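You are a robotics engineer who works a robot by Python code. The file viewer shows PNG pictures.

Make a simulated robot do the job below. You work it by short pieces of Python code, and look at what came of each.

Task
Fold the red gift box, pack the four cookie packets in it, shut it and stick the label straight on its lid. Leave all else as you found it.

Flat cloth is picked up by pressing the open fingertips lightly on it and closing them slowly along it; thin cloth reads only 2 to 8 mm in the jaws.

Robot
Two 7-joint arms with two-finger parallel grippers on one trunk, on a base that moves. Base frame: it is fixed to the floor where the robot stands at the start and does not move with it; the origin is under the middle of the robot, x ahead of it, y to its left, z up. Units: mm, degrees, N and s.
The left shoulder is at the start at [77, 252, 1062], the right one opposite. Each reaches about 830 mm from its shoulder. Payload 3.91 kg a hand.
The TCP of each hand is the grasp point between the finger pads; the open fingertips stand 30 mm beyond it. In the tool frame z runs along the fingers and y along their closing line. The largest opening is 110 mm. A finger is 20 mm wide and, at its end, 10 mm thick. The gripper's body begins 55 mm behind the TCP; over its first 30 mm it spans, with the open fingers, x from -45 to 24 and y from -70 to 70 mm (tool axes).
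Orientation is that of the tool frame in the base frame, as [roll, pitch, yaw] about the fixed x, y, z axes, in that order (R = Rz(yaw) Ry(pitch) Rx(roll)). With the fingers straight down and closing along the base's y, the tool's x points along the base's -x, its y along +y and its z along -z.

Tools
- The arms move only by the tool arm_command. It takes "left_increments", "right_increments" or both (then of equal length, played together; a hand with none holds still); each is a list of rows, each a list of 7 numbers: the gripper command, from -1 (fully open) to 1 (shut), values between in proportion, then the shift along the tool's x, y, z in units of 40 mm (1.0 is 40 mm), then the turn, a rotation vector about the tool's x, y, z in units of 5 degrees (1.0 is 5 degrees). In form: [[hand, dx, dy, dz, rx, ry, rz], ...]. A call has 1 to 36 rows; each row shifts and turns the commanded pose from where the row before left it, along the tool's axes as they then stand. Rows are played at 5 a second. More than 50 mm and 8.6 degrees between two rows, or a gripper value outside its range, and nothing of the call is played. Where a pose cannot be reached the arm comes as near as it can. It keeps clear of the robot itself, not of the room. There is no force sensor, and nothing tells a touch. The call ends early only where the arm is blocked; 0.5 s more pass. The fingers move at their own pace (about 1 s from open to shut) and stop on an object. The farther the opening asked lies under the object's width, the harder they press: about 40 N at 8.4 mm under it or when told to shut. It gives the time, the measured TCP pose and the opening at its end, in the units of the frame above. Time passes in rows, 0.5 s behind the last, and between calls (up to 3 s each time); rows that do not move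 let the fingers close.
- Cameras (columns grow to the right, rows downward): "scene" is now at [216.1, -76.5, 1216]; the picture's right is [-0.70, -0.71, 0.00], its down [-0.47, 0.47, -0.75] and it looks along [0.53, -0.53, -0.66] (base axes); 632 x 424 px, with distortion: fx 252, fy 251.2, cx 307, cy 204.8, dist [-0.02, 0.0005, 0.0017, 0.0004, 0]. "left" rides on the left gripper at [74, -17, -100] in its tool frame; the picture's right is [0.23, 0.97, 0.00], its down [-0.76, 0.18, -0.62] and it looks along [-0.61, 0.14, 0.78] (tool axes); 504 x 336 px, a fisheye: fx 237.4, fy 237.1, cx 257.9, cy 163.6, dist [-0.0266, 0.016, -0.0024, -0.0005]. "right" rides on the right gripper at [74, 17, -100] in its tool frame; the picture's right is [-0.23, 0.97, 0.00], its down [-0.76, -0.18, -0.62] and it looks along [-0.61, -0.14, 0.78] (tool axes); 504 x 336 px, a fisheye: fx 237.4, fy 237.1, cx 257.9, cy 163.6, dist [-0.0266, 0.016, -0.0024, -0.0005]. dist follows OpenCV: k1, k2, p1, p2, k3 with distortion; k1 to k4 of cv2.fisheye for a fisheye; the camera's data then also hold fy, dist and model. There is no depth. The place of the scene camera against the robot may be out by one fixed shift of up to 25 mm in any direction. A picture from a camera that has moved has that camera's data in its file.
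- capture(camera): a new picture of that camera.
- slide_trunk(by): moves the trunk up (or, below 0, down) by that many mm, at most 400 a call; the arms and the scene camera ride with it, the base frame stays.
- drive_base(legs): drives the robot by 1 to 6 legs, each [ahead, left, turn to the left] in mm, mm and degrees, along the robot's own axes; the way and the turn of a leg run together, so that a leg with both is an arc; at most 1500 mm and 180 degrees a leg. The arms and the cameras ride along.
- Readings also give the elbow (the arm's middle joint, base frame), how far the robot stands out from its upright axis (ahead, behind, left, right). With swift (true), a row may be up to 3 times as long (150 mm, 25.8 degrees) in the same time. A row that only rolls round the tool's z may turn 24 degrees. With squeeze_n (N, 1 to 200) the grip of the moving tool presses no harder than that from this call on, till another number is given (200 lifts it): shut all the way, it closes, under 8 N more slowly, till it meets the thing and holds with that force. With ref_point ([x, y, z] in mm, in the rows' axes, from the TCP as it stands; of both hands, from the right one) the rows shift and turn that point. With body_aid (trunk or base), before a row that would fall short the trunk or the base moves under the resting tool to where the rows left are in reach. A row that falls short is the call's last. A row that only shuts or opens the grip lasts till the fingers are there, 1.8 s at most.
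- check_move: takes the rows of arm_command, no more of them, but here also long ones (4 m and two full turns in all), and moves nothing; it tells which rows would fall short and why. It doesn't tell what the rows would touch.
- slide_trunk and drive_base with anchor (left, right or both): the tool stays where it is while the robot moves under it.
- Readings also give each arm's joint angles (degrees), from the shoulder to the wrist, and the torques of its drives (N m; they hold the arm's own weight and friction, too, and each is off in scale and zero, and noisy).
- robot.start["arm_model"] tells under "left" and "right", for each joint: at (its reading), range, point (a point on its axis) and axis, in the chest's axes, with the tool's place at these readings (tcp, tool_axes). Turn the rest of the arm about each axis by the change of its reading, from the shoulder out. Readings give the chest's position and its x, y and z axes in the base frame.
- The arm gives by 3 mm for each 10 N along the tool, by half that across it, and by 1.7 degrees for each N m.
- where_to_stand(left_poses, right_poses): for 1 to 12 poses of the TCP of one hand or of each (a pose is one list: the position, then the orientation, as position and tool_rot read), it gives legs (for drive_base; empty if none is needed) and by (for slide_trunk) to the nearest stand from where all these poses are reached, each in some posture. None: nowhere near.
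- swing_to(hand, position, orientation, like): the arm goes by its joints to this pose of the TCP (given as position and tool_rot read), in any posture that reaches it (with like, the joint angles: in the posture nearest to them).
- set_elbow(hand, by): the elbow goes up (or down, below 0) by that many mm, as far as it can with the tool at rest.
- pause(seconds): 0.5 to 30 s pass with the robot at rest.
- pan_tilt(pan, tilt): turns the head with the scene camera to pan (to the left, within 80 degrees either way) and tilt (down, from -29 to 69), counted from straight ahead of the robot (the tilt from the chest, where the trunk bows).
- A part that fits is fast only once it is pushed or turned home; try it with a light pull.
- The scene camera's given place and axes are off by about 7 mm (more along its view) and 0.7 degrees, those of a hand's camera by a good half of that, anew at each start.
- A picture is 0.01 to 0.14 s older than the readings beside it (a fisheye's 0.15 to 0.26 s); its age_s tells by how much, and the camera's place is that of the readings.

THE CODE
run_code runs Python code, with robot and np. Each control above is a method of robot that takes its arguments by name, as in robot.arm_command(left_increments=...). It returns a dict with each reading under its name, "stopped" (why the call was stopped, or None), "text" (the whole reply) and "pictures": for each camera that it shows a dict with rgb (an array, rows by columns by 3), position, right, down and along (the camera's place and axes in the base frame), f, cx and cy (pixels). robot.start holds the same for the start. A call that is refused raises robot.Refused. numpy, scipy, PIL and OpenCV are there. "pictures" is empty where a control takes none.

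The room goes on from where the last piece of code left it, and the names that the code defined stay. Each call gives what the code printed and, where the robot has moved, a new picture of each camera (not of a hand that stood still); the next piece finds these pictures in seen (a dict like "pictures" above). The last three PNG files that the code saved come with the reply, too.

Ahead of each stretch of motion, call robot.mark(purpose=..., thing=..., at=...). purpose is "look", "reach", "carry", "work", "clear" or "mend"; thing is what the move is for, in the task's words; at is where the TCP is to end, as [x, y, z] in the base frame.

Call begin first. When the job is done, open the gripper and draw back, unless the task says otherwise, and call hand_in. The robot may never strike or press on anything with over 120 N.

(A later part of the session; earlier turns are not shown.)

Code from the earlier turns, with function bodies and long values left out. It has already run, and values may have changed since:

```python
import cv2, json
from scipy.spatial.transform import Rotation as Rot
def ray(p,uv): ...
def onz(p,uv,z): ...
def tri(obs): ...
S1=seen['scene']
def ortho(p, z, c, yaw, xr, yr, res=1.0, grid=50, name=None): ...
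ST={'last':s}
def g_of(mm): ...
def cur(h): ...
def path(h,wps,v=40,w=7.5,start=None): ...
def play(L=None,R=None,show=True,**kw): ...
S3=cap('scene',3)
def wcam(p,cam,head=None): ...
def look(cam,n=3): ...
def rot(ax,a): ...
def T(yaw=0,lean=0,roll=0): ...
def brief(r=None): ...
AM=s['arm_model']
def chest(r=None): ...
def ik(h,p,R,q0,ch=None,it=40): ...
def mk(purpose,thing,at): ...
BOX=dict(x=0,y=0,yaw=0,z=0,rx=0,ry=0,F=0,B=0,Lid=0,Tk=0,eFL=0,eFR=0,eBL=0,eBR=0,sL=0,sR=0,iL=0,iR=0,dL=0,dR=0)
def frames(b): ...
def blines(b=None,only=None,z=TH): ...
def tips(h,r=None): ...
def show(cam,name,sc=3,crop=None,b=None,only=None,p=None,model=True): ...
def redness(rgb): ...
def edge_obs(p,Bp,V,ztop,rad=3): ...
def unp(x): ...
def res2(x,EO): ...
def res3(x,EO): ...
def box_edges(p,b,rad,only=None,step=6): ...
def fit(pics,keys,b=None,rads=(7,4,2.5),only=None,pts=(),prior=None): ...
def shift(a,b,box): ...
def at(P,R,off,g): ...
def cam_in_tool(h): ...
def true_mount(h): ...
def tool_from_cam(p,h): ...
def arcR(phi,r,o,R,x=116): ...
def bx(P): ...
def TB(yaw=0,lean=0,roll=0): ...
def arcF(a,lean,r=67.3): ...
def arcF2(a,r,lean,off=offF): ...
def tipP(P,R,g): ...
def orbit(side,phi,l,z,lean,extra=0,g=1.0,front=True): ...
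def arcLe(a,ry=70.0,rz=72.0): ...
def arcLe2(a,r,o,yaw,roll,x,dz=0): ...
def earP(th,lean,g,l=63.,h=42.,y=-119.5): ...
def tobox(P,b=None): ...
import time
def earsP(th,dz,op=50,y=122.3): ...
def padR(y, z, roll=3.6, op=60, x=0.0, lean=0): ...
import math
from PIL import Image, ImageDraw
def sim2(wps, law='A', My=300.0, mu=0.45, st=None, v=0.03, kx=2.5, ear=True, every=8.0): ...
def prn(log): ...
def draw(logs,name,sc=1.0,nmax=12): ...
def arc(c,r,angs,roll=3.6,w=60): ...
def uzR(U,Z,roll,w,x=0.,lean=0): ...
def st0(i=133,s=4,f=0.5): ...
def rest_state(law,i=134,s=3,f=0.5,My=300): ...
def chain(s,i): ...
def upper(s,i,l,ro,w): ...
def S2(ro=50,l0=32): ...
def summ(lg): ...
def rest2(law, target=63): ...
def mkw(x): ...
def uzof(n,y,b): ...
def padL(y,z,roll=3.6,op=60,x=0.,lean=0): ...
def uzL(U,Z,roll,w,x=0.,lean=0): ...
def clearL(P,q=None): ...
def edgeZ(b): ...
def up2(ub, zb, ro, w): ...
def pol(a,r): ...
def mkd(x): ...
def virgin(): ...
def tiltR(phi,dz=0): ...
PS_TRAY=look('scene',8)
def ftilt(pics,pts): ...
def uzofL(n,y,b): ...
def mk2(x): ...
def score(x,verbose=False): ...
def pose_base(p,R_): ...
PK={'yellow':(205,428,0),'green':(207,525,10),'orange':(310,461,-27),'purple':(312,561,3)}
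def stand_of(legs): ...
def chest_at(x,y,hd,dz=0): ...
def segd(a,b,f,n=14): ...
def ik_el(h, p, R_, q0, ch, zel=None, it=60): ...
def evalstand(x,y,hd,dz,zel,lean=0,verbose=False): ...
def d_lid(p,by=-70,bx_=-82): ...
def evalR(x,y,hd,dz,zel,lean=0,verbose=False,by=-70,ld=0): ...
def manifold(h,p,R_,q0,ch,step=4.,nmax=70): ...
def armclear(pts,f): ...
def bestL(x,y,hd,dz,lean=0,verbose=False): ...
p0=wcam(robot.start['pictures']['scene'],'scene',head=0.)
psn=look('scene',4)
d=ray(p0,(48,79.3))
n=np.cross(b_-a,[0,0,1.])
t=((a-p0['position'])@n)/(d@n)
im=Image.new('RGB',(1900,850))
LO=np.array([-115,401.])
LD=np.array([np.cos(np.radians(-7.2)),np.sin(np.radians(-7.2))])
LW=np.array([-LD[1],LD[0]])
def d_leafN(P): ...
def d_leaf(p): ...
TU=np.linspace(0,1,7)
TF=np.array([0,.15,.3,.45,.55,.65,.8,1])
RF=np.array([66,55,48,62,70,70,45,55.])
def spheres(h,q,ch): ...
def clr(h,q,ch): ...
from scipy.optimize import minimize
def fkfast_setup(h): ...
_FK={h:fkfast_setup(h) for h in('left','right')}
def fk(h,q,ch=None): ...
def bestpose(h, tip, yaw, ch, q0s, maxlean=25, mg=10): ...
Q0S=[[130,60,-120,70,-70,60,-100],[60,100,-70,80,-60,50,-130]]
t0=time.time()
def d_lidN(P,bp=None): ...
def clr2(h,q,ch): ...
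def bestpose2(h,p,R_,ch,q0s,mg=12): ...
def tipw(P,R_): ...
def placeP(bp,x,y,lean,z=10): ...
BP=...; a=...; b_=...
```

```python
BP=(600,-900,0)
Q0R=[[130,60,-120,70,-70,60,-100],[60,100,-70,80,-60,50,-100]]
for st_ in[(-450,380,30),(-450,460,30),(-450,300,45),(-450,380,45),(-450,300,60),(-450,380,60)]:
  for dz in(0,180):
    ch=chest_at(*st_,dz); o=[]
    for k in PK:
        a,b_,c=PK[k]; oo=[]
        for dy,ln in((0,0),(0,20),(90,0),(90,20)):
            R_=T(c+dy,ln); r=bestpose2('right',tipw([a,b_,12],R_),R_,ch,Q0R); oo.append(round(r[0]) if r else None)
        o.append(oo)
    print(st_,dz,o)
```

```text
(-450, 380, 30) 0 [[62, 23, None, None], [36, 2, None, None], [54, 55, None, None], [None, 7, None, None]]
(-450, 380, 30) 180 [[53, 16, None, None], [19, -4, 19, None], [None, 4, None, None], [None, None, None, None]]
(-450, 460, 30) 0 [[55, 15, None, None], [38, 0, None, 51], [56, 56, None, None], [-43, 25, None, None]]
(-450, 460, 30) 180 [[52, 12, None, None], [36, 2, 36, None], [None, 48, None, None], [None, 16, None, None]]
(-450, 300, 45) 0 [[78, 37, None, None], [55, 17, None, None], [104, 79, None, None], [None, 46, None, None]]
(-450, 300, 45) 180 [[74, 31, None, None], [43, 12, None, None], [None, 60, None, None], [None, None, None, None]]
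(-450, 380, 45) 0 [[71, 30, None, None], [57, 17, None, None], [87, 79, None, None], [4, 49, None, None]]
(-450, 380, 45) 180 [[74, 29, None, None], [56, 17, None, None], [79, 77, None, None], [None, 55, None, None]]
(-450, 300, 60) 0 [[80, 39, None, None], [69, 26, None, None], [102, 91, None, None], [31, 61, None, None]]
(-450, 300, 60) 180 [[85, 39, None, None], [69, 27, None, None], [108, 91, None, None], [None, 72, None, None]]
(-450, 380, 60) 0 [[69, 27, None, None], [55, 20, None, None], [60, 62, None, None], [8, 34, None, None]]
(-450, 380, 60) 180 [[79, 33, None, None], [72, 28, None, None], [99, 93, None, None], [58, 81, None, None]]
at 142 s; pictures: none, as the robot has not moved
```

```python
def simP(h,P,q,ch):
    out=[]
    for p,R_,g in P:
        q,e,ea,pts=ik(h,p,R_,q,ch,it=12); out.append((q.copy(),e+3*ea,clr2(h,q,ch),pts[3]))
    return out
def trip(pl_,pk,zc=150):
    (p1,R1),(p2,R2)=pl_,pk
    Rm=R1@Rot.from_rotvec(0.5*Rot.from_matrix(R1.T@R2).as_rotvec()).as_matrix()
    w=[(p1+[0,0,zc-30],R1,0),(np.array([70,170,zc+10.]),Rm,0),(p2+[-10,-30,zc-60],R2,0),(p2,R2,0)]
    return path('left',w,start=(p1,R1,0))
for st_,BP in[((-450,260,-55),(-55,-70,-45)),((-450,200,-60),(-55,-90,-45))]:
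    ch=chest_at(*st_,180); pl_=placeP(BP,38,-50,12)
    M=manifold('left',*pl_,np.array([120,20,-120,90,-70,60,-60.]),ch,step=8,nmax=20)
    print(st_,[(round(p_[3][2]),round(min(clr2('left',q,ch)[:2]))) for q,p_ in M])
    for q0,p_ in M[-1::-3][:4]:
        for k,dy in[('purple',90),('green',90),('green',0)]:
            a,b_,c=PK[k]; R_=T(c+dy,12 if dy else 0); o=simP('left',trip(pl_,(tipw([a,b_,12],R_),R_)),q0,ch)
            print('  elb z0',round(p_[3][2]),k,dy,'err %.0f leaf %.0f lid %.0f'%(max(e[1] for e in o),min(e[2][0] for e in o),min(e[2][1] for e in o)),np.round(o[-1][0]),np.round(o[-1][3]))
```

```text
(-450, 260, -55) [(157, 32), (167, 32), (178, 32), (190, 32), (203, 32), (217, 32), (231, 32), (246, 32), (262, 32), (277, 32), (294, 32), (310, 32), (326, 32), (342, 32), (358, 32), (374, 32), (390, 32), (405, 32), (419, 32), (432, 32), (443, 32)]
  elb z0 443 purple 90 err 31 leaf 10 lid 32 [ 136.   98. -146.   61.  -89.   64.  -64.] [ 49. 566. 370.]
  elb z0 443 green 90 err 0 leaf -41 lid 32 [ 142.  122. -134.   94. -116.   84.  -43.] [-43. 630. 304.]
  elb z0 443 green 0 err 0 leaf -62 lid 32 [ 142.  128. -129.   92. -110.   79. -142.] [-71. 642. 292.]
  elb z0 405 purple 90 err 29 leaf 10 lid 32 [ 136.   98. -146.   61.  -89.   64.  -64.] [ 49. 566. 371.]
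  elb z0 405 green 90 err 0 leaf -41 lid 32 [ 142.  122. -134.   94. -116.   84.  -43.] [-42. 630. 304.]
  elb z0 405 green 0 err 0 leaf -62 lid 32 [ 141.  128. -129.   92. -110.   79. -142.] [-70. 642. 294.]
  elb z0 358 purple 90 err 0 leaf 36 lid 32 [ 125.   96. -143.   61.  -84.   61.  -65.] [ 54. 560. 379.]
  elb z0 358 green 90 err 0 leaf -23 lid 32 [ 128.  115. -131.   94. -108.   75.  -39.] [-23. 630. 349.]
  elb z0 358 green 0 err 0 leaf -40 lid 32 [ 128.  121. -128.   92. -101.   69. -139.] [-51. 647. 341.]
  elb z0 310 purple 90 err 0 leaf 44 lid 32 [  94.   94. -117.   61.  -78.   58.  -65.] [ 60. 552. 392.]
  elb z0 310 green 90 err 0 leaf 12 lid 32 [  96.  107. -116.   94.  -97.   61.  -36.] [ 10. 610. 411.]
  elb z0 310 green 0 err 0 leaf -4 lid 32 [ 101.  113. -119.   92.  -88.   53. -138.] [-17. 632. 408.]
(-450, 200, -60) [(127, 32), (136, 32), (147, 32), (159, 32), (172, 32), (186, 32), (200, 32), (215, 32), (231, 32), (246, 32), (262, 32), (278, 32), (294, 32), (311, 32), (327, 32), (344, 32), (361, 31), (377, 29), (394, 28), (410, 28), (426, 28), (441, 28)]
  elb z0 441 purple 90 err 0 leaf -32 lid 32 [ 154.  118. -133.   52. -116.   79.  -81.] [ 16. 506. 296.]
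  elb z0 441 green 90 err 0 leaf -55 lid 32 [ 138.  134. -123.   88. -120.   85.  -57.] [-74. 565. 289.]
  elb z0 441 green 0 err 0 leaf -59 lid 32 [ 135.  137. -119.   85. -108.   78. -155.] [-89. 574. 297.]
  elb z0 394 purple 90 err 0 leaf -30 lid 30 [ 153.  118. -133.   52. -115.   78.  -81.] [ 16. 507. 299.]
  elb z0 394 green 90 err 0 leaf -55 lid 30 [ 138.  134. -123.   88. -120.   85.  -57.] [-74. 565. 290.]
  elb z0 394 green 0 err 0 leaf -58 lid 30 [ 134.  136. -119.   85. -107.   77. -155.] [-88. 575. 301.]
  elb z0 344 purple 90 err 0 leaf 17 lid 32 [ 132.  109. -140.   52.  -91.   65.  -78.] [ 36. 506. 352.]
  elb z0 344 green 90 err 0 leaf -29 lid 32 [ 121.  127. -125.   88. -107.   72.  -51.] [-49. 571. 353.]
  elb z0 344 green 0 err 0 leaf -34 lid 32 [ 120.  130. -122.   85.  -95.   65. -152.] [-67. 581. 354.]
  elb z0 294 purple 90 err 0 leaf 52 lid 32 [ 101.  100. -134.   52.  -66.   54.  -80.] [ 60. 483. 391.]
  elb z0 294 green 90 err 0 leaf 11 lid 32 [  96.  118. -121.   88.  -92.   55.  -48.] [ -8. 550. 422.]
  elb z0 294 green 0 err 0 leaf -6 lid 32 [ 101.  123. -123.   85.  -80.   51. -153.] [-33. 567. 413.]
at 142 s; pictures: none, as the robot has not moved
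```

```python
for st_,BP in[((-450,260,-55),(-55,-70,-45)),((-450,200,-60),(-55,-90,-45)),((-455,300,-60),(-55,-70,-45))]:
    ch=chest_at(*st_,180); pl_=placeP(BP,38,-50,12)
    M=manifold('left',*pl_,np.array([120,20,-120,90,-70,60,-60.]),ch,step=8,nmax=24)
    print(st_)
    for zt in(280,250,220,190):
        q0,p_=min(M,key=lambda m:abs(m[1][3][2]-zt))
        for k,dy in[('purple',90),('green',90),('yellow',90)]:
            a,b_,c=PK[k]; R_=T(c+dy,12 if dy else 0); o=simP('left',trip(pl_,(tipw([a,b_,12],R_),R_)),q0,ch)
            print('  elb0',np.round(p_[3]),np.round(q0),k,'err %.0f leaf %.0f lid %.0f'%(max(e[1] for e in o),min(e[2][0] for e in o),min(e[2][1] for e in o)),np.round(o[-1][0]),np.round(o[-1][3]))
```

```text
(-450, 260, -55)
  elb0 [ 31. 175. 277.] [  86.   21.  -89.   85. -123.   78. -103.] purple err 0 leaf 28 lid 32 [  75.   93. -101.   61.  -76.   57.  -66.] [ 63. 549. 396.]
  elb0 [ 31. 175. 277.] [  86.   21.  -89.   85. -123.   78. -103.] green err 0 leaf 24 lid 32 [  76.  105. -103.   94.  -91.   54.  -35.] [ 24. 595. 434.]
  elb0 [ 31. 175. 277.] [  86.   21.  -89.   85. -123.   78. -103.] yellow err 0 leaf 29 lid 32 [ 73.  98. -93. 100. -99.  61. -29.] [ 51. 566. 415.]
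  elb0 [ 20. 184. 246.] [  79.   21.  -78.   85. -130.   84. -107.] purple err 0 leaf 4 lid 32 [ 62.  93. -89.  61. -75.  56. -66.] [ 64. 547. 398.]
  elb0 [ 20. 184. 246.] [  79.   21.  -78.   85. -130.   84. -107.] green err 0 leaf 5 lid 32 [ 63. 105. -94.  94. -88.  51. -35.] [ 32. 584. 446.]
  elb0 [ 20. 184. 246.] [  79.   21.  -78.   85. -130.   84. -107.] yellow err 0 leaf 4 lid 32 [ 59.  98. -81. 100. -98.  59. -28.] [ 55. 560. 423.]
  elb0 [  3. 192. 217.] [  72.   19.  -68.   85. -137.   89. -112.] purple err 0 leaf -11 lid 32 [ 55.  93. -83.  61. -74.  55. -66.] [ 65. 546. 399.]
  elb0 [  3. 192. 217.] [  72.   19.  -68.   85. -137.   89. -112.] green err 0 leaf -10 lid 32 [ 56. 105. -89.  94. -86.  49. -35.] [ 37. 578. 452.]
  elb0 [  3. 192. 217.] [  72.   19.  -68.   85. -137.   89. -112.] yellow err 0 leaf -12 lid 32 [ 51.  99. -74. 100. -97.  57. -28.] [ 57. 557. 428.]
  elb0 [-19. 197. 190.] [  66.   16.  -58.   85. -145.   93. -118.] purple err 0 leaf -25 lid 32 [ 48.  93. -77.  61. -73.  55. -66.] [ 66. 545. 401.]
  elb0 [-19. 197. 190.] [  66.   16.  -58.   85. -145.   93. -118.] green err 0 leaf -24 lid 32 [ 49. 105. -84.  94. -85.  47. -36.] [ 41. 572. 458.]
  elb0 [-19. 197. 190.] [  66.   16.  -58.   85. -145.   93. -118.] yellow err 0 leaf -26 lid 32 [ 43.  99. -68. 100. -96.  56. -28.] [ 59. 553. 433.]
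(-450, 200, -60)
  elb0 [ 66. 135. 278.] [  83.   34.  -88.  100. -126.   79.  -96.] purple err 0 leaf 56 lid 32 [  91.   99. -129.   52.  -60.   51.  -82.] [ 65. 476. 397.]
  elb0 [ 66. 135. 278.] [  83.   34.  -88.  100. -126.   79.  -96.] green err 0 leaf 20 lid 32 [  88.  116. -118.   88.  -87.   50.  -48.] [  5. 539. 439.]
  elb0 [ 66. 135. 278.] [  83.   34.  -88.  100. -126.   79.  -96.] yellow err 0 leaf 34 lid 32 [  81.  110. -109.   99.  -96.   53.  -38.] [ 32. 513. 440.]
  elb0 [ 55. 147. 246.] [  75.   33.  -78.  100. -131.   85. -100.] purple err 0 leaf 41 lid 32 [  74.   97. -118.   52.  -53.   49.  -84.] [ 72. 466. 404.]
  elb0 [ 55. 147. 246.] [  75.   33.  -78.  100. -131.   85. -100.] green err 0 leaf 30 lid 32 [  72.  113. -112.   88.  -79.   43.  -49.] [ 25. 516. 461.]
  elb0 [ 55. 147. 246.] [  75.   33.  -78.  100. -131.   85. -100.] yellow err 0 leaf 40 lid 32 [ 64. 109. -98.  99. -91.  46. -38.] [ 46. 494. 460.]
  elb0 [ 39. 157. 215.] [  68.   31.  -67.  100. -136.   90. -105.] purple err 0 leaf 30 lid 32 [  66.   97. -112.   52.  -50.   48.  -85.] [ 75. 462. 407.]
  elb0 [ 39. 157. 215.] [  68.   31.  -67.  100. -136.   90. -105.] green err 0 leaf 30 lid 32 [  64.  112. -108.   88.  -75.   39.  -51.] [ 34. 505. 469.]
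  elb0 [ 39. 157. 215.] [  68.   31.  -67.  100. -136.   90. -105.] yellow err 0 leaf 29 lid 32 [ 55. 109. -92.  99. -89.  43. -38.] [ 53. 483. 469.]
  elb0 [ 17. 165. 186.] [  60.   28.  -57.  100. -142.   95. -111.] purple err 0 leaf 20 lid 32 [  59.   97. -107.   52.  -47.   47.  -86.] [ 77. 459. 408.]
  elb0 [ 17. 165. 186.] [  60.   28.  -57.  100. -142.   95. -111.] green err 0 leaf 20 lid 32 [  57.  111. -105.   88.  -71.   37.  -52.] [ 41. 495. 475.]
  elb0 [ 17. 165. 186.] [  60.   28.  -57.  100. -142.   95. -111.] yellow err 0 leaf 18 lid 32 [ 47. 109. -87.  99. -87.  40. -38.] [ 59. 473. 476.]
(-455, 300, -60)
  elb0 [ 22. 178. 280.] [  86.   23.  -87.   80. -122.   77. -105.] purple err 0 leaf 30 lid 32 [  76.   97. -105.   64.  -74.   55.  -62.] [ 72. 560. 406.]
  elb0 [ 22. 178. 280.] [  86.   23.  -87.   80. -122.   77. -105.] green err 0 leaf 29 lid 32 [  76.  108. -105.   95.  -91.   53.  -32.] [ 37. 602. 441.]
  elb0 [ 22. 178. 280.] [  86.   23.  -87.   80. -122.   77. -105.] yellow err 0 leaf 30 lid 32 [ 73. 100. -95. 100. -98.  59. -26.] [ 65. 570. 422.]
  elb0 [ 12. 187. 251.] [  79.   22.  -76.   80. -129.   82. -109.] purple err 0 leaf 5 lid 32 [ 62.  97. -94.  64. -71.  53. -63.] [ 75. 554. 411.]
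  elb0 [ 12. 187. 251.] [  79.   22.  -76.   80. -129.   82. -109.] green err 0 leaf 6 lid 32 [ 62. 107. -96.  95. -87.  48. -32.] [ 47. 588. 456.]
  elb0 [ 12. 187. 251.] [  79.   22.  -76.   80. -129.   82. -109.] yellow err 0 leaf 5 lid 32 [ 58. 100. -82. 100. -96.  57. -25.] [ 69. 561. 433.]
  elb0 [ -3. 194. 223.] [  73.   20.  -66.   80. -137.   87. -113.] purple err 0 leaf -11 lid 32 [ 55.  97. -88.  64. -69.  52. -64.] [ 77. 551. 413.]
  elb0 [ -3. 194. 223.] [  73.   20.  -66.   80. -137.   87. -113.] green err 0 leaf -11 lid 32 [ 55. 107. -91.  95. -84.  46. -32.] [ 52. 579. 463.]
  elb0 [ -3. 194. 223.] [  73.   20.  -66.   80. -137.   87. -113.] yellow err 0 leaf -13 lid 32 [ 49. 101. -75. 100. -95.  55. -25.] [ 72. 556. 439.]
  elb0 [-36. 200. 186.] [  64.   15.  -51.   80. -148.   94. -121.] purple err 1 leaf -31 lid 32 [ 46.  97. -81.  64. -68.  51. -64.] [ 79. 548. 416.]
  elb0 [-36. 200. 186.] [  64.   15.  -51.   80. -148.   94. -121.] green err 1 leaf -29 lid 32 [ 46. 107. -85.  95. -82.  43. -32.] [ 58. 570. 470.]
  elb0 [-36. 200. 186.] [  64.   15.  -51.   80. -148.   94. -121.] yellow err 2 leaf -30 lid 32 [ 39. 101. -67. 100. -93.  53. -25.] [ 76. 549. 446.]
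at 142 s; pictures: none, as the robot has not moved
```

```python
def tripR(pl_,pk,zc=125):
    (p1,R1),(p2,R2)=pl_,pk
    w=[(p1+[0,0,zc-30],R1,0),(p2+[0,-20,zc-50],R2,0),(p2,R2,0)]
    return path('right',w,start=(p1,R1,0))
for st_,dz in[((-450,330,50),0),((-450,330,50),120),((-455,360,60),60),((-455,380,60),150)]:
  for BP in[(130,90,-25),(60,40,-45)]:
    ch=chest_at(*st_,dz); pl_=placeP(BP,38,50,12)
    M=manifold('right',*pl_,np.array([120,90,-100,90,-70,70,-100.]),ch,step=8,nmax=24)
    if not M: print(st_,dz,BP,'none'); continue
    print(st_,dz,BP,[round(m[1][3][2]) for m in (M[0],M[-1])])
    for zt in(230,300,370):
        q0,p_=min(M,key=lambda m:abs(m[1][3][2]-zt-dz*.5)); s=''
        for k,ln in[('purple',18),('green',0),('yellow',0),('orange',12)]:
            a,b_,c=PK[k]; R_=T(c,ln); o=simP('right',tripR(pl_,(tipw([a,b_,12],R_),R_)),q0,ch)
            s+=' %s e%.0f lf%.0f ld%.0f'%(k[0],max(e[1] for e in o),min(e[2][0] for e in o),min(e[2][1] for e in o))
        print('  elb0',np.round(p_[3]),np.round(q0),s)
```

```text
(-450, 330, 50) 0 (130, 90, -25) [94, 473]
  elb0 [-73. -79. 238.] [ 117.  122.  -88.  122. -101.   83. -104.]  p e0 lf52 ld32 g e0 lf35 ld32 y e0 lf45 ld32 o e0 lf95 ld32
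  elb0 [-70. -70. 292.] [  98.  123.  -79.  122.  -96.   73. -102.]  p e0 lf45 ld32 g e0 lf35 ld32 y e0 lf45 ld32 o e0 lf90 ld32
  elb0 [-61. -38. 364.] [  74.  127.  -68.  122.  -89.   57. -101.]  p e0 lf37 ld32 g e0 lf35 ld32 y e0 lf45 ld32 o e0 lf85 ld32
(-450, 330, 50) 0 (60, 40, -45) [117, 456]
  elb0 [-157. -103.  234.] [ 119.  137.  -90.  128. -102.   86.  -92.]  p e0 lf51 ld3 g e0 lf35 ld3 y e0 lf45 ld3 o e0 lf94 ld3
  elb0 [-150.  -92.  305.] [101. 137. -85. 128. -96.  72. -90.]  p e0 lf45 ld4 g e0 lf35 ld4 y e0 lf45 ld4 o e0 lf90 ld5
  elb0 [-135.  -63.  371.] [ 83. 139. -81. 128. -91.  58. -89.]  p e4 lf41 ld7 g e8 lf35 ld8 y e6 lf45 ld6 o e11 lf89 ld9
(-450, 330, 50) 120 (130, 90, -25) [159, 514]
  elb0 [-61. -77. 298.] [ 128.  117. -121.  115. -116.   74. -100.]  p e0 lf45 ld32 g e0 lf35 ld32 y e0 lf45 ld32 o e0 lf98 ld32
  elb0 [-39. -68. 355.] [ 103.  113. -107.  115. -112.   63.  -95.]  p e0 lf42 ld32 g e0 lf35 ld32 y e0 lf45 ld32 o e0 lf94 ld32
  elb0 [ -6. -30. 427.] [  59.  112.  -78.  115. -106.   46.  -88.]  p e0 lf25 ld32 g e0 lf35 ld32 y e0 lf45 ld32 o e0 lf76 ld32
(-450, 330, 50) 120 (60, 40, -45) [195, 521]
  elb0 [-145. -107.  287.] [ 126.  133. -118.  123. -120.   79.  -89.]  p e0 lf45 ld7 g e0 lf35 ld7 y e0 lf45 ld6 o e0 lf96 ld7
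  elb0 [-109. -101.  369.] [ 102.  126. -110.  123. -114.   63.  -80.]  p e0 lf42 ld17 g e0 lf35 ld17 y e0 lf45 ld17 o e0 lf93 ld16
  elb0 [-71. -73. 431.] [  78.  122.  -99.  123. -111.   49.  -73.]  p e0 lf35 ld16 g e0 lf35 ld15 y e0 lf45 ld16 o e0 lf83 ld15
(-455, 360, 60) 60 (130, 90, -25) [167, 499]
  elb0 [-111.  -27.  264.] [ 121.  139. -102.  117. -108.   77. -115.]  p e0 lf38 ld32 g e0 lf35 ld32 y e0 lf45 ld32 o e0 lf79 ld32
  elb0 [-94. -19. 333.] [ 104.  137. -100.  117. -102.   63. -111.]  p e0 lf39 ld32 g e0 lf35 ld32 y e0 lf45 ld32 o e0 lf80 ld32
  elb0 [-70.   7. 395.] [  86.  135.  -96.  117.  -95.   49. -108.]  p e0 lf37 ld32 g e0 lf35 ld32 y e0 lf45 ld32 o e0 lf79 ld32
(-455, 360, 60) 60 (60, 40, -45) none
(-455, 380, 60) 150 (130, 90, -25) [252, 514]
  elb0 [-114.   -8.  298.] [ 127.  139. -119.  109. -119.   71. -117.]  p e0 lf57 ld32 g e0 lf35 ld32 y e0 lf45 ld32 o e0 lf88 ld32
  elb0 [-73.  -3. 384.] [ 105.  130. -118.  109. -111.   53. -108.]  p e0 lf48 ld32 g e0 lf35 ld32 y e0 lf45 ld32 o e0 lf84 ld32
  elb0 [-28.  31. 449.] [  81.  124. -111.  109. -105.   37. -101.]  p e0 lf38 ld32 g e0 lf35 ld32 y e0 lf45 ld32 o e0 lf80 ld32
(-455, 380, 60) 150 (60, 40, -45) [390, 518]
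  elb0 [-142.  -25.  390.] [ 105.  143. -120.  113. -113.   54.  -96.]  p e16 lf43 ld32 g e16 lf35 ld32 y e16 lf45 ld32 o e16 lf82 ld32
  elb0 [-142.  -25.  390.] [ 105.  143. -120.  113. -113.   54.  -96.]  p e16 lf43 ld32 g e16 lf35 ld32 y e16 lf45 ld32 o e16 lf82 ld32
  elb0 [-97.  -4. 447.] [  89.  136. -120.  113. -109.   40.  -89.]  p e0 lf37 ld32 g e0 lf35 ld32 y e0 lf45 ld32 o e0 lf80 ld32
at 142 s; pictures: none, as the robot has not moved
```

```python
pS3=wcam(S3,'scene',head=0.); pl0=wcam(robot.start['pictures']['left'],'left'); pS1=wcam(S1,'scene',head=0.)
print('dark thing',tri([(pS3,(62,311)),(pl0,(406,120))]),onz(pS3,(62,311),-840),onz(pS3,(25,422),-840),onz(pS3,(0,304),-840))
PICK={'yellow':(-90,10),'green':(-90,0),'orange':(0,12),'purple':(0,15)}
SLOT={'yellow':(-28,-50,0),'green':(-28,50,0),'orange':(36,-50,12),'purple':(36,50,15)}
for st_ in[(-455,330,50),(-465,330,50),(-455,290,50),(-455,340,42)]:
  ch=chest_at(*st_,0)
  for BP in[(130,90,-25),(110,60,-25),(130,50,-15),(150,60,0),(100,100,-35)]:
    s=''
    for k in PK:
        pl_=placeP(BP,*SLOT[k]); q0,e,_=ik_el('right',*pl_,np.array([117,122,-88,122,-101,83,-104.]),ch,240,it=30)
        a,b_,c=PK[k]; R_=T(c+PICK[k][0],SLOT[k][2]); o=simP('right',tripR(pl_,(tipw([a,b_,12],R_),R_)),q0,ch)
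        s+=' | %s e%.0f lf%.0f ld%.0f/%.0f'%(k[0],max(e,max(x[1] for x in o)),min(x[2][0] for x in o),min(x[2][1] for x in o),min(x[2][2] for x in o))
    g=rot('z',BP[2])@np.array([0,-119,0.])+[BP[0],BP[1],236]
    print(st_,BP,s,'grip reach %.0f'%np.linalg.norm(g-[-454,-251,231]))
```

```text
dark thing (array([-442.41, 1283.27, -836.18]), [array([-1.3, -0.3]), array([-0.4, -0.6])]) [-443.14 1280.54 -840.  ] [-832.45 1256.01 -840.  ] [-419.54 1582.8  -840.  ]
(-455, 330, 50) (130, 90, -25)  | y e0 lf63 ld49/54 | g e0 lf55 ld49/55 | o e0 lf91 ld34/10 | p e0 lf43 ld45/12 grip reach 582
(-455, 330, 50) (110, 60, -25)  | y e23 lf63 ld44/53 | g e0 lf55 ld44/55 | o e1 lf91 ld34/10 | p e0 lf43 ld44/12 grip reach 552
(-455, 330, 50) (130, 50, -15)  | y e0 lf63 ld52/31 | g e0 lf55 ld54/50 | o e0 lf90 ld22/-7 | p e0 lf42 ld44/9 grip reach 584
(-455, 330, 50) (150, 60, 0)  | y e0 lf63 ld19/-13 | g e0 lf55 ld32/19 | o e0 lf90 ld-11/-42 | p e0 lf42 ld17/-27 grip reach 634
(-455, 330, 50) (100, 100, -35)  | y e1 lf63 ld10/55 | g e0 lf54 ld10/55 | o e0 lf88 ld10/10 | p e0 lf43 ld10/12 grip reach 548
(-465, 330, 50) (130, 90, -25)  | y e0 lf63 ld54/54 | g e0 lf51 ld54/55 | o e0 lf85 ld34/10 | p e0 lf37 ld45/12 grip reach 582
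(-465, 330, 50) (110, 60, -25)  | y e8 lf63 ld53/53 | g e0 lf50 ld53/55 | o e0 lf85 ld34/10 | p e0 lf36 ld45/12 grip reach 552
(-465, 330, 50) (130, 50, -15)  | y e0 lf63 ld52/31 | g e0 lf50 ld54/50 | o e0 lf84 ld22/-7 | p e0 lf36 ld44/9 grip reach 584
(-465, 330, 50) (150, 60, 0)  | y e0 lf63 ld20/-13 | g e0 lf50 ld36/19 | o e0 lf84 ld-11/-42 | p e0 lf36 ld21/-27 grip reach 634
(-465, 330, 50) (100, 100, -35)  | y e0 lf63 ld18/55 | g e0 lf51 ld18/55 | o e0 lf85 ld18/10 | p e0 lf37 ld18/12 grip reach 548
(-455, 290, 50) (130, 90, -25)  | y e0 lf63 ld33/54 | g e0 lf54 ld32/55 | o e0 lf91 ld31/10 | p e0 lf43 ld32/12 grip reach 582
(-455, 290, 50) (110, 60, -25)  | y e0 lf63 ld27/53 | g e0 lf54 ld27/55 | o e0 lf91 ld27/10 | p e0 lf43 ld27/12 grip reach 552
(-455, 290, 50) (130, 50, -15)  | y e0 lf63 ld43/31 | g e0 lf54 ld47/50 | o e0 lf90 ld21/-7 | p e0 lf43 ld38/9 grip reach 584
(-455, 290, 50) (150, 60, 0)  | y e0 lf63 ld15/-13 | g e0 lf54 ld28/19 | o e0 lf90 ld-11/-42 | p e0 lf42 ld13/-27 grip reach 634
(-455, 290, 50) (100, 100, -35)  | y e0 lf63 ld-13/55 | g e0 lf54 ld-13/55 | o e0 lf88 ld-12/10 | p e0 lf43 ld-13/12 grip reach 548
(-455, 340, 42) (130, 90, -25)  | y e0 lf63 ld54/54 | g e0 lf48 ld54/55 | o e0 lf82 ld34/10 | p e0 lf29 ld45/12 grip reach 582
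(-455, 340, 42) (110, 60, -25)  | y e0 lf63 ld49/53 | g e0 lf48 ld50/55 | o e0 lf81 ld34/10 | p e0 lf29 ld45/12 grip reach 552
(-455, 340, 42) (130, 50, -15)  | y e0 lf63 ld52/31 | g e0 lf47 ld54/50 | o e0 lf81 ld22/-7 | p e0 lf29 ld44/9 grip reach 584
(-455, 340, 42) (150, 60, 0)  | y e0 lf63 ld20/-13 | g e0 lf48 ld37/19 | o e0 lf81 ld-11/-42 | p e0 lf28 ld21/-27 grip reach 634
(-455, 340, 42) (100, 100, -35)  | y e0 lf63 ld11/55 | g e0 lf48 ld10/55 | o e0 lf82 ld11/10 | p e0 lf30 ld10/12 grip reach 548
at 142 s; pictures: none, as the robot has not moved
```

```python
p,R_,g=cur('left')
L=[(p+[0,1.5,0],R_,g_of(30)),(p+[0,2,3],R_,g_of(30)),(p+[0,2,14],R_,g_of(30)),(p+[0,2,30],R_,g_of(30))]
mk('clear','red gift box: left side wall',L[-1][0])
r=play(L,None)
pl=look('left',4); ps=look('scene',4)
show('left','l.png',sc=4,p=pl,crop=(150,0,400,200),model=False)
show('scene','s.png',sc=4,p=ps,crop=(220,170,500,345),model=False)
```

```text
["left joints allow a turn about the tool's z of: [80.0, -280.0]"]
left pos [-82.1  53.5  88.7] open 30.6 err [-0.6  1.3  1.2] [0.2 0.1 0.1] J [127.7, 24.5, -86.7, 110.2, -83.3, 93.7, -92.1] elb [-122.  359.  252.] tq [18.01, -0.25, 7.59, -0.53, 0.19, -0.1, -0.15]
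right pos [ -80.6 -186.3   46.4] open 8.4 err [1.8 1.4 5. ] [ 0.3 -0.3 -0. ] J [137.9, 43.6, -106.5, 118.8, -82.9, 79.9, -108.6] elb [-206. -463.  286.] tq [11.07, -0.58, 2.9, -0.95, -0.3, 0.4, -0.07]
at 144 s; pictures: scene, left, l.png, s.png
```

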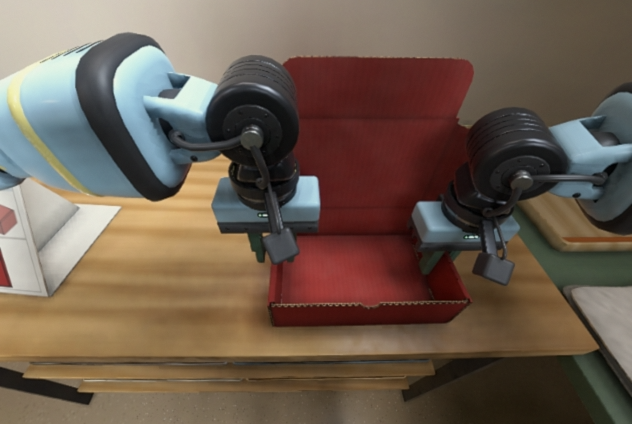

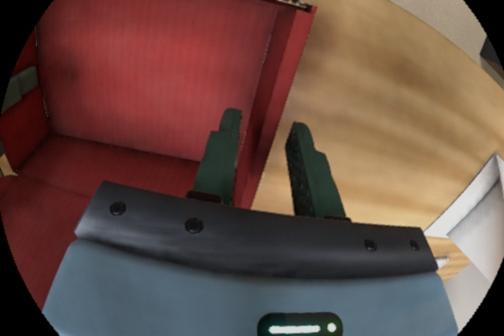

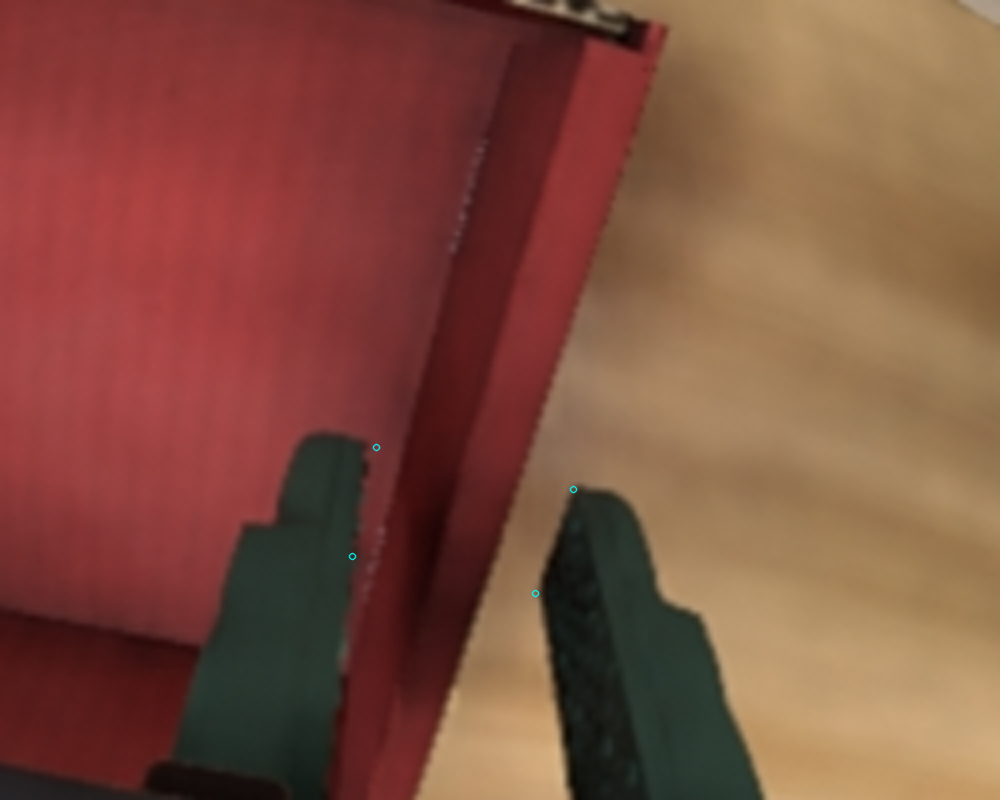

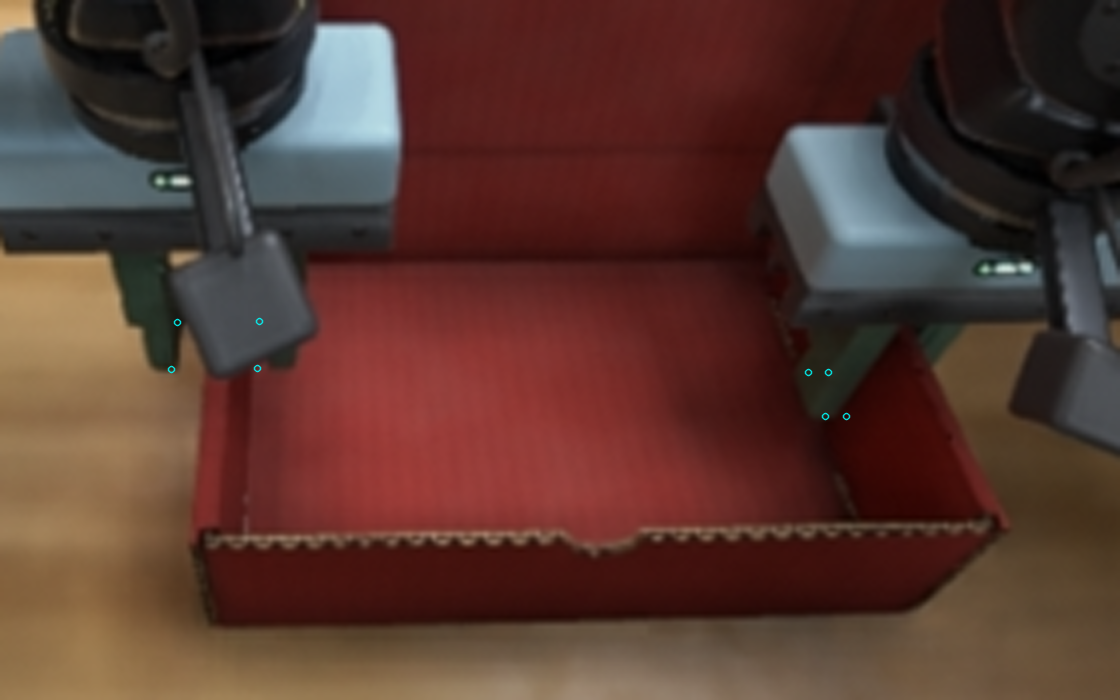

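```python
import inspect
BOX.update(sL=90,iL=180)
print(PK); print(PICK); print(SLOT)
p=show('scene','a.png',sc=2)
p=show('left','b.png',sc=2)
p=show('right','c.png',sc=2)
brief()
```

```text
{'yellow': (205, 428, 0), 'green': (207, 525, 10), 'orange': (310, 461, -27), 'purple': (312, 561, 3)}
{'yellow': (-90, 10), 'green': (-90, 0), 'orange': (0, 12), 'purple': (0, 15)}
{'yellow': (-28, -50, 0), 'green': (-28, 50, 0), 'orange': (36, -50, 12), 'purple': (36, 50, 15)}
left pos [-82.1  53.5  88.7] open 30.6 err [-0.6  1.3  1.2] [0.2 0.1 0.1] J [127.7, 24.5, -86.7, 110.2, -83.3, 93.7, -92.1] elb [-122.  359.  252.] tq [18.01, -0.25, 7.59, -0.53, 0.19, -0.1, -0.15]
right pos [ -80.6 -186.3   46.4] open 8.4 err [1.8 1.4 5. ] [ 0.3 -0.3 -0. ] J [137.9, 43.6, -106.5, 118.8, -82.9, 79.9, -108.6] elb [-206. -463.  286.] tq [11.07, -0.58, 2.9, -0.95, -0.3, 0.4, -0.07]
at 144 s; pictures: a.png, b.png, c.png
```

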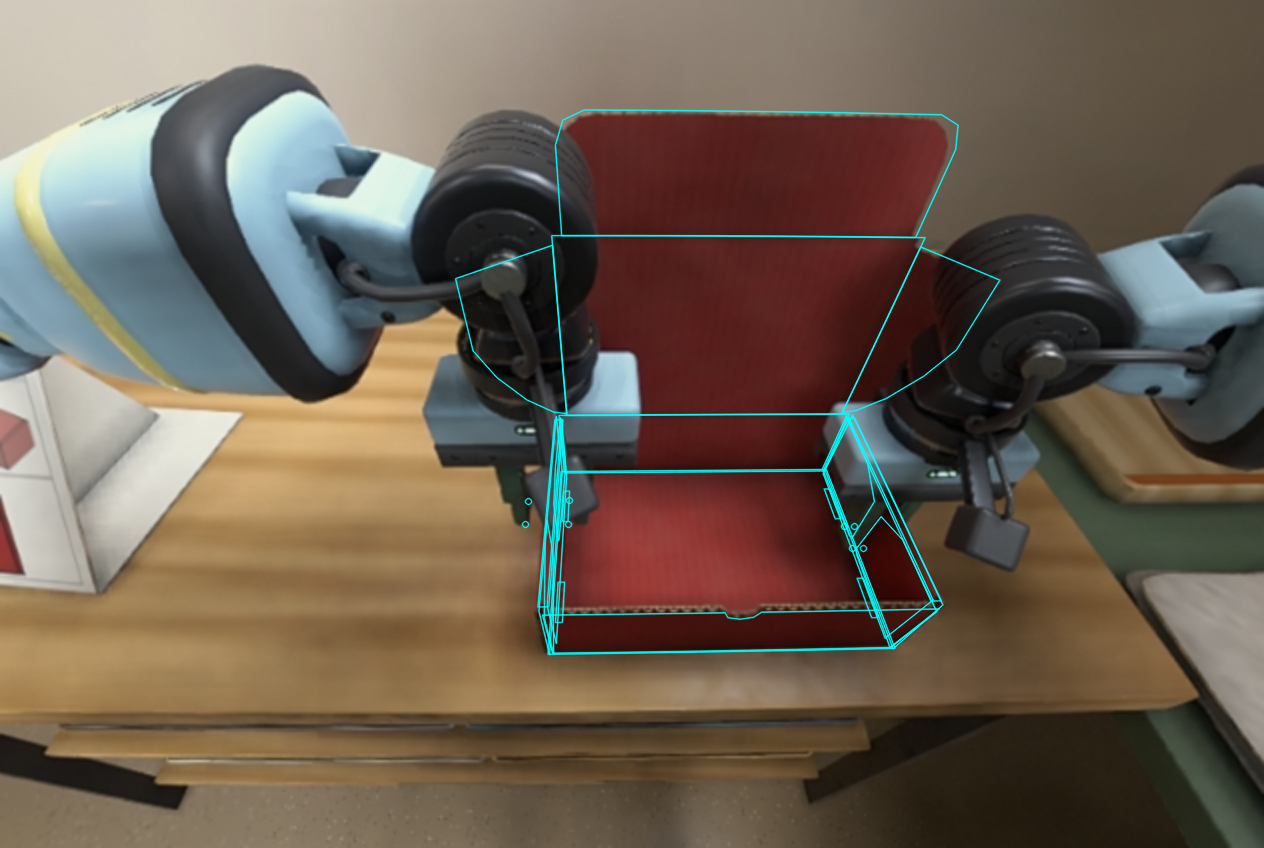

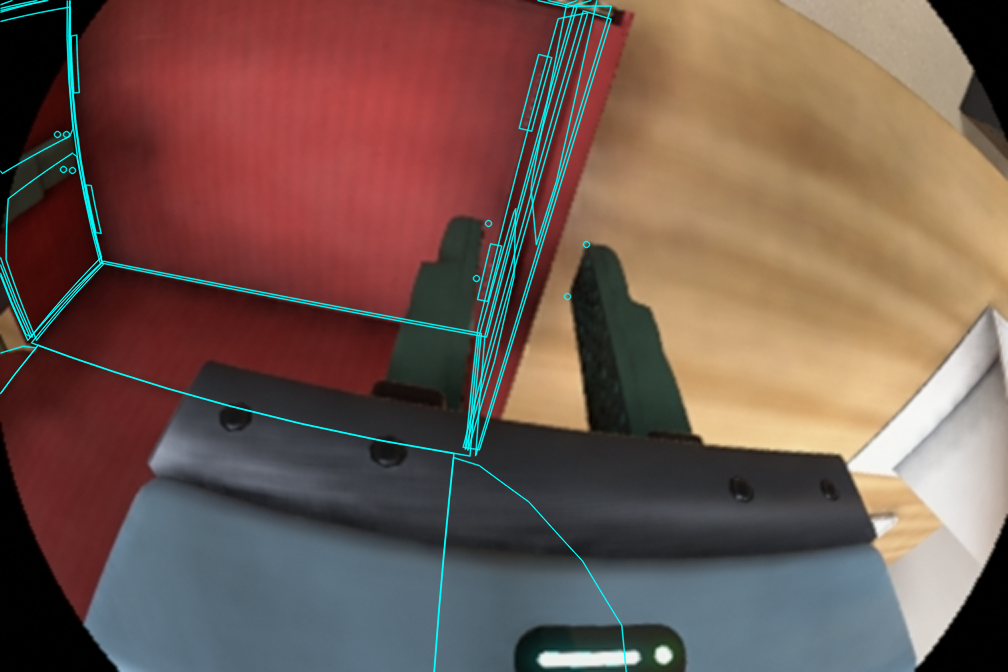

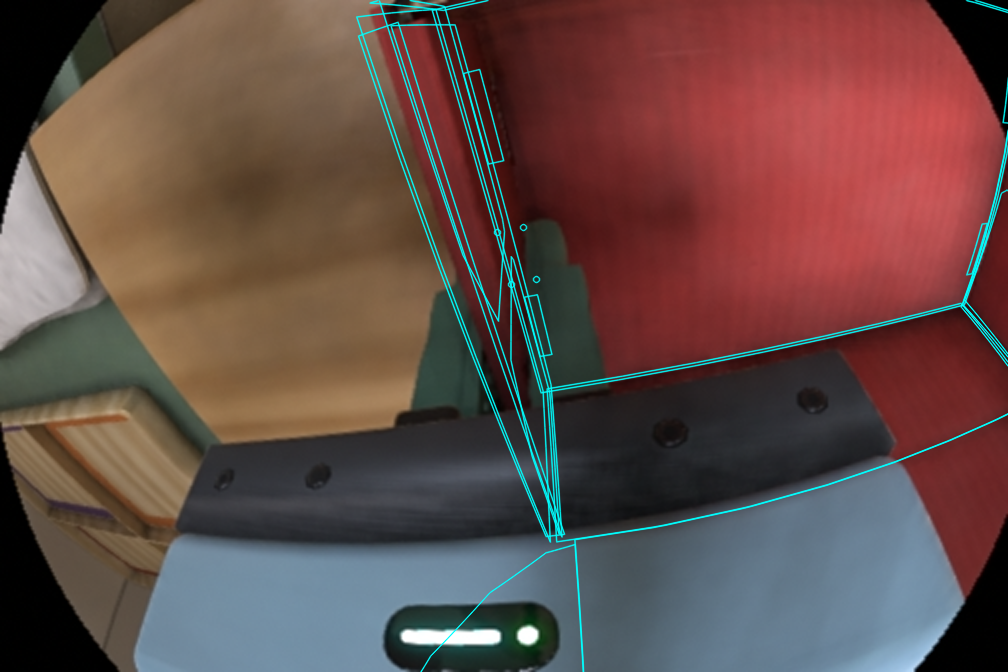

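```python
Image.fromarray(cv2.resize(PS_TRAY['rgb'],None,fx=2,fy=2,interpolation=cv2.INTER_CUBIC)).save('a.png')
s3=S3['rgb'] if isinstance(S3,dict) else S3
Image.fromarray(cv2.resize(s3,None,fx=2,fy=2,interpolation=cv2.INTER_CUBIC)).save('b.png')
im=ortho(PS_TRAY,0,(0,0),0,(-250,500),(-400,900),res=1.0,grid=100,name='c.png')
print(ST['last']['text'])
```

```text
clock: 143.7
left_position: [556.6, -324.8, 929.4]
left_tool_rot: [179.8, -0.1, 157.7]
left_opening: 30.6
left_joint angles: [127.7, 24.5, -86.7, 110.2, -83.3, 93.7, -92.1]
left_joint torques: [18.01, -0.25, 7.59, -0.53, 0.19, -0.1, -0.15]
left_elbow: [635.5, -27.4, 1092.5]
right_position: [466.6, -547.0, 887.1]
right_tool_rot: [-179.8, 0.3, 157.6]
right_opening: 8.4
right_joint angles: [137.9, 43.6, -106.5, 118.8, -82.9, 79.9, -108.6]
right_joint torques: [11.07, -0.58, 2.9, -0.95, -0.3, 0.4, -0.07]
right_elbow: [245.4, -754.7, 1127.0]
left joints allow a turn about the tool's z of: [80.0, -280.0]
trunk travel left (down, up): [-325.0, 189.0]
robot x, y, heading: [127.2, -198.0, -24.2]
stands out: [493.0, 312.0, 422.0, 531.0]
chest position: [185.4, -222.9, 1074.9]
chest axes: [[0.7732, -0.3464, -0.5312], [0.4086, 0.9127, -0.0004], [0.485, -0.2167, 0.8472]]
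head pan, tilt: [0.0, 45.1]
at 144 s; pictures: a.png, b.png, c.png
```

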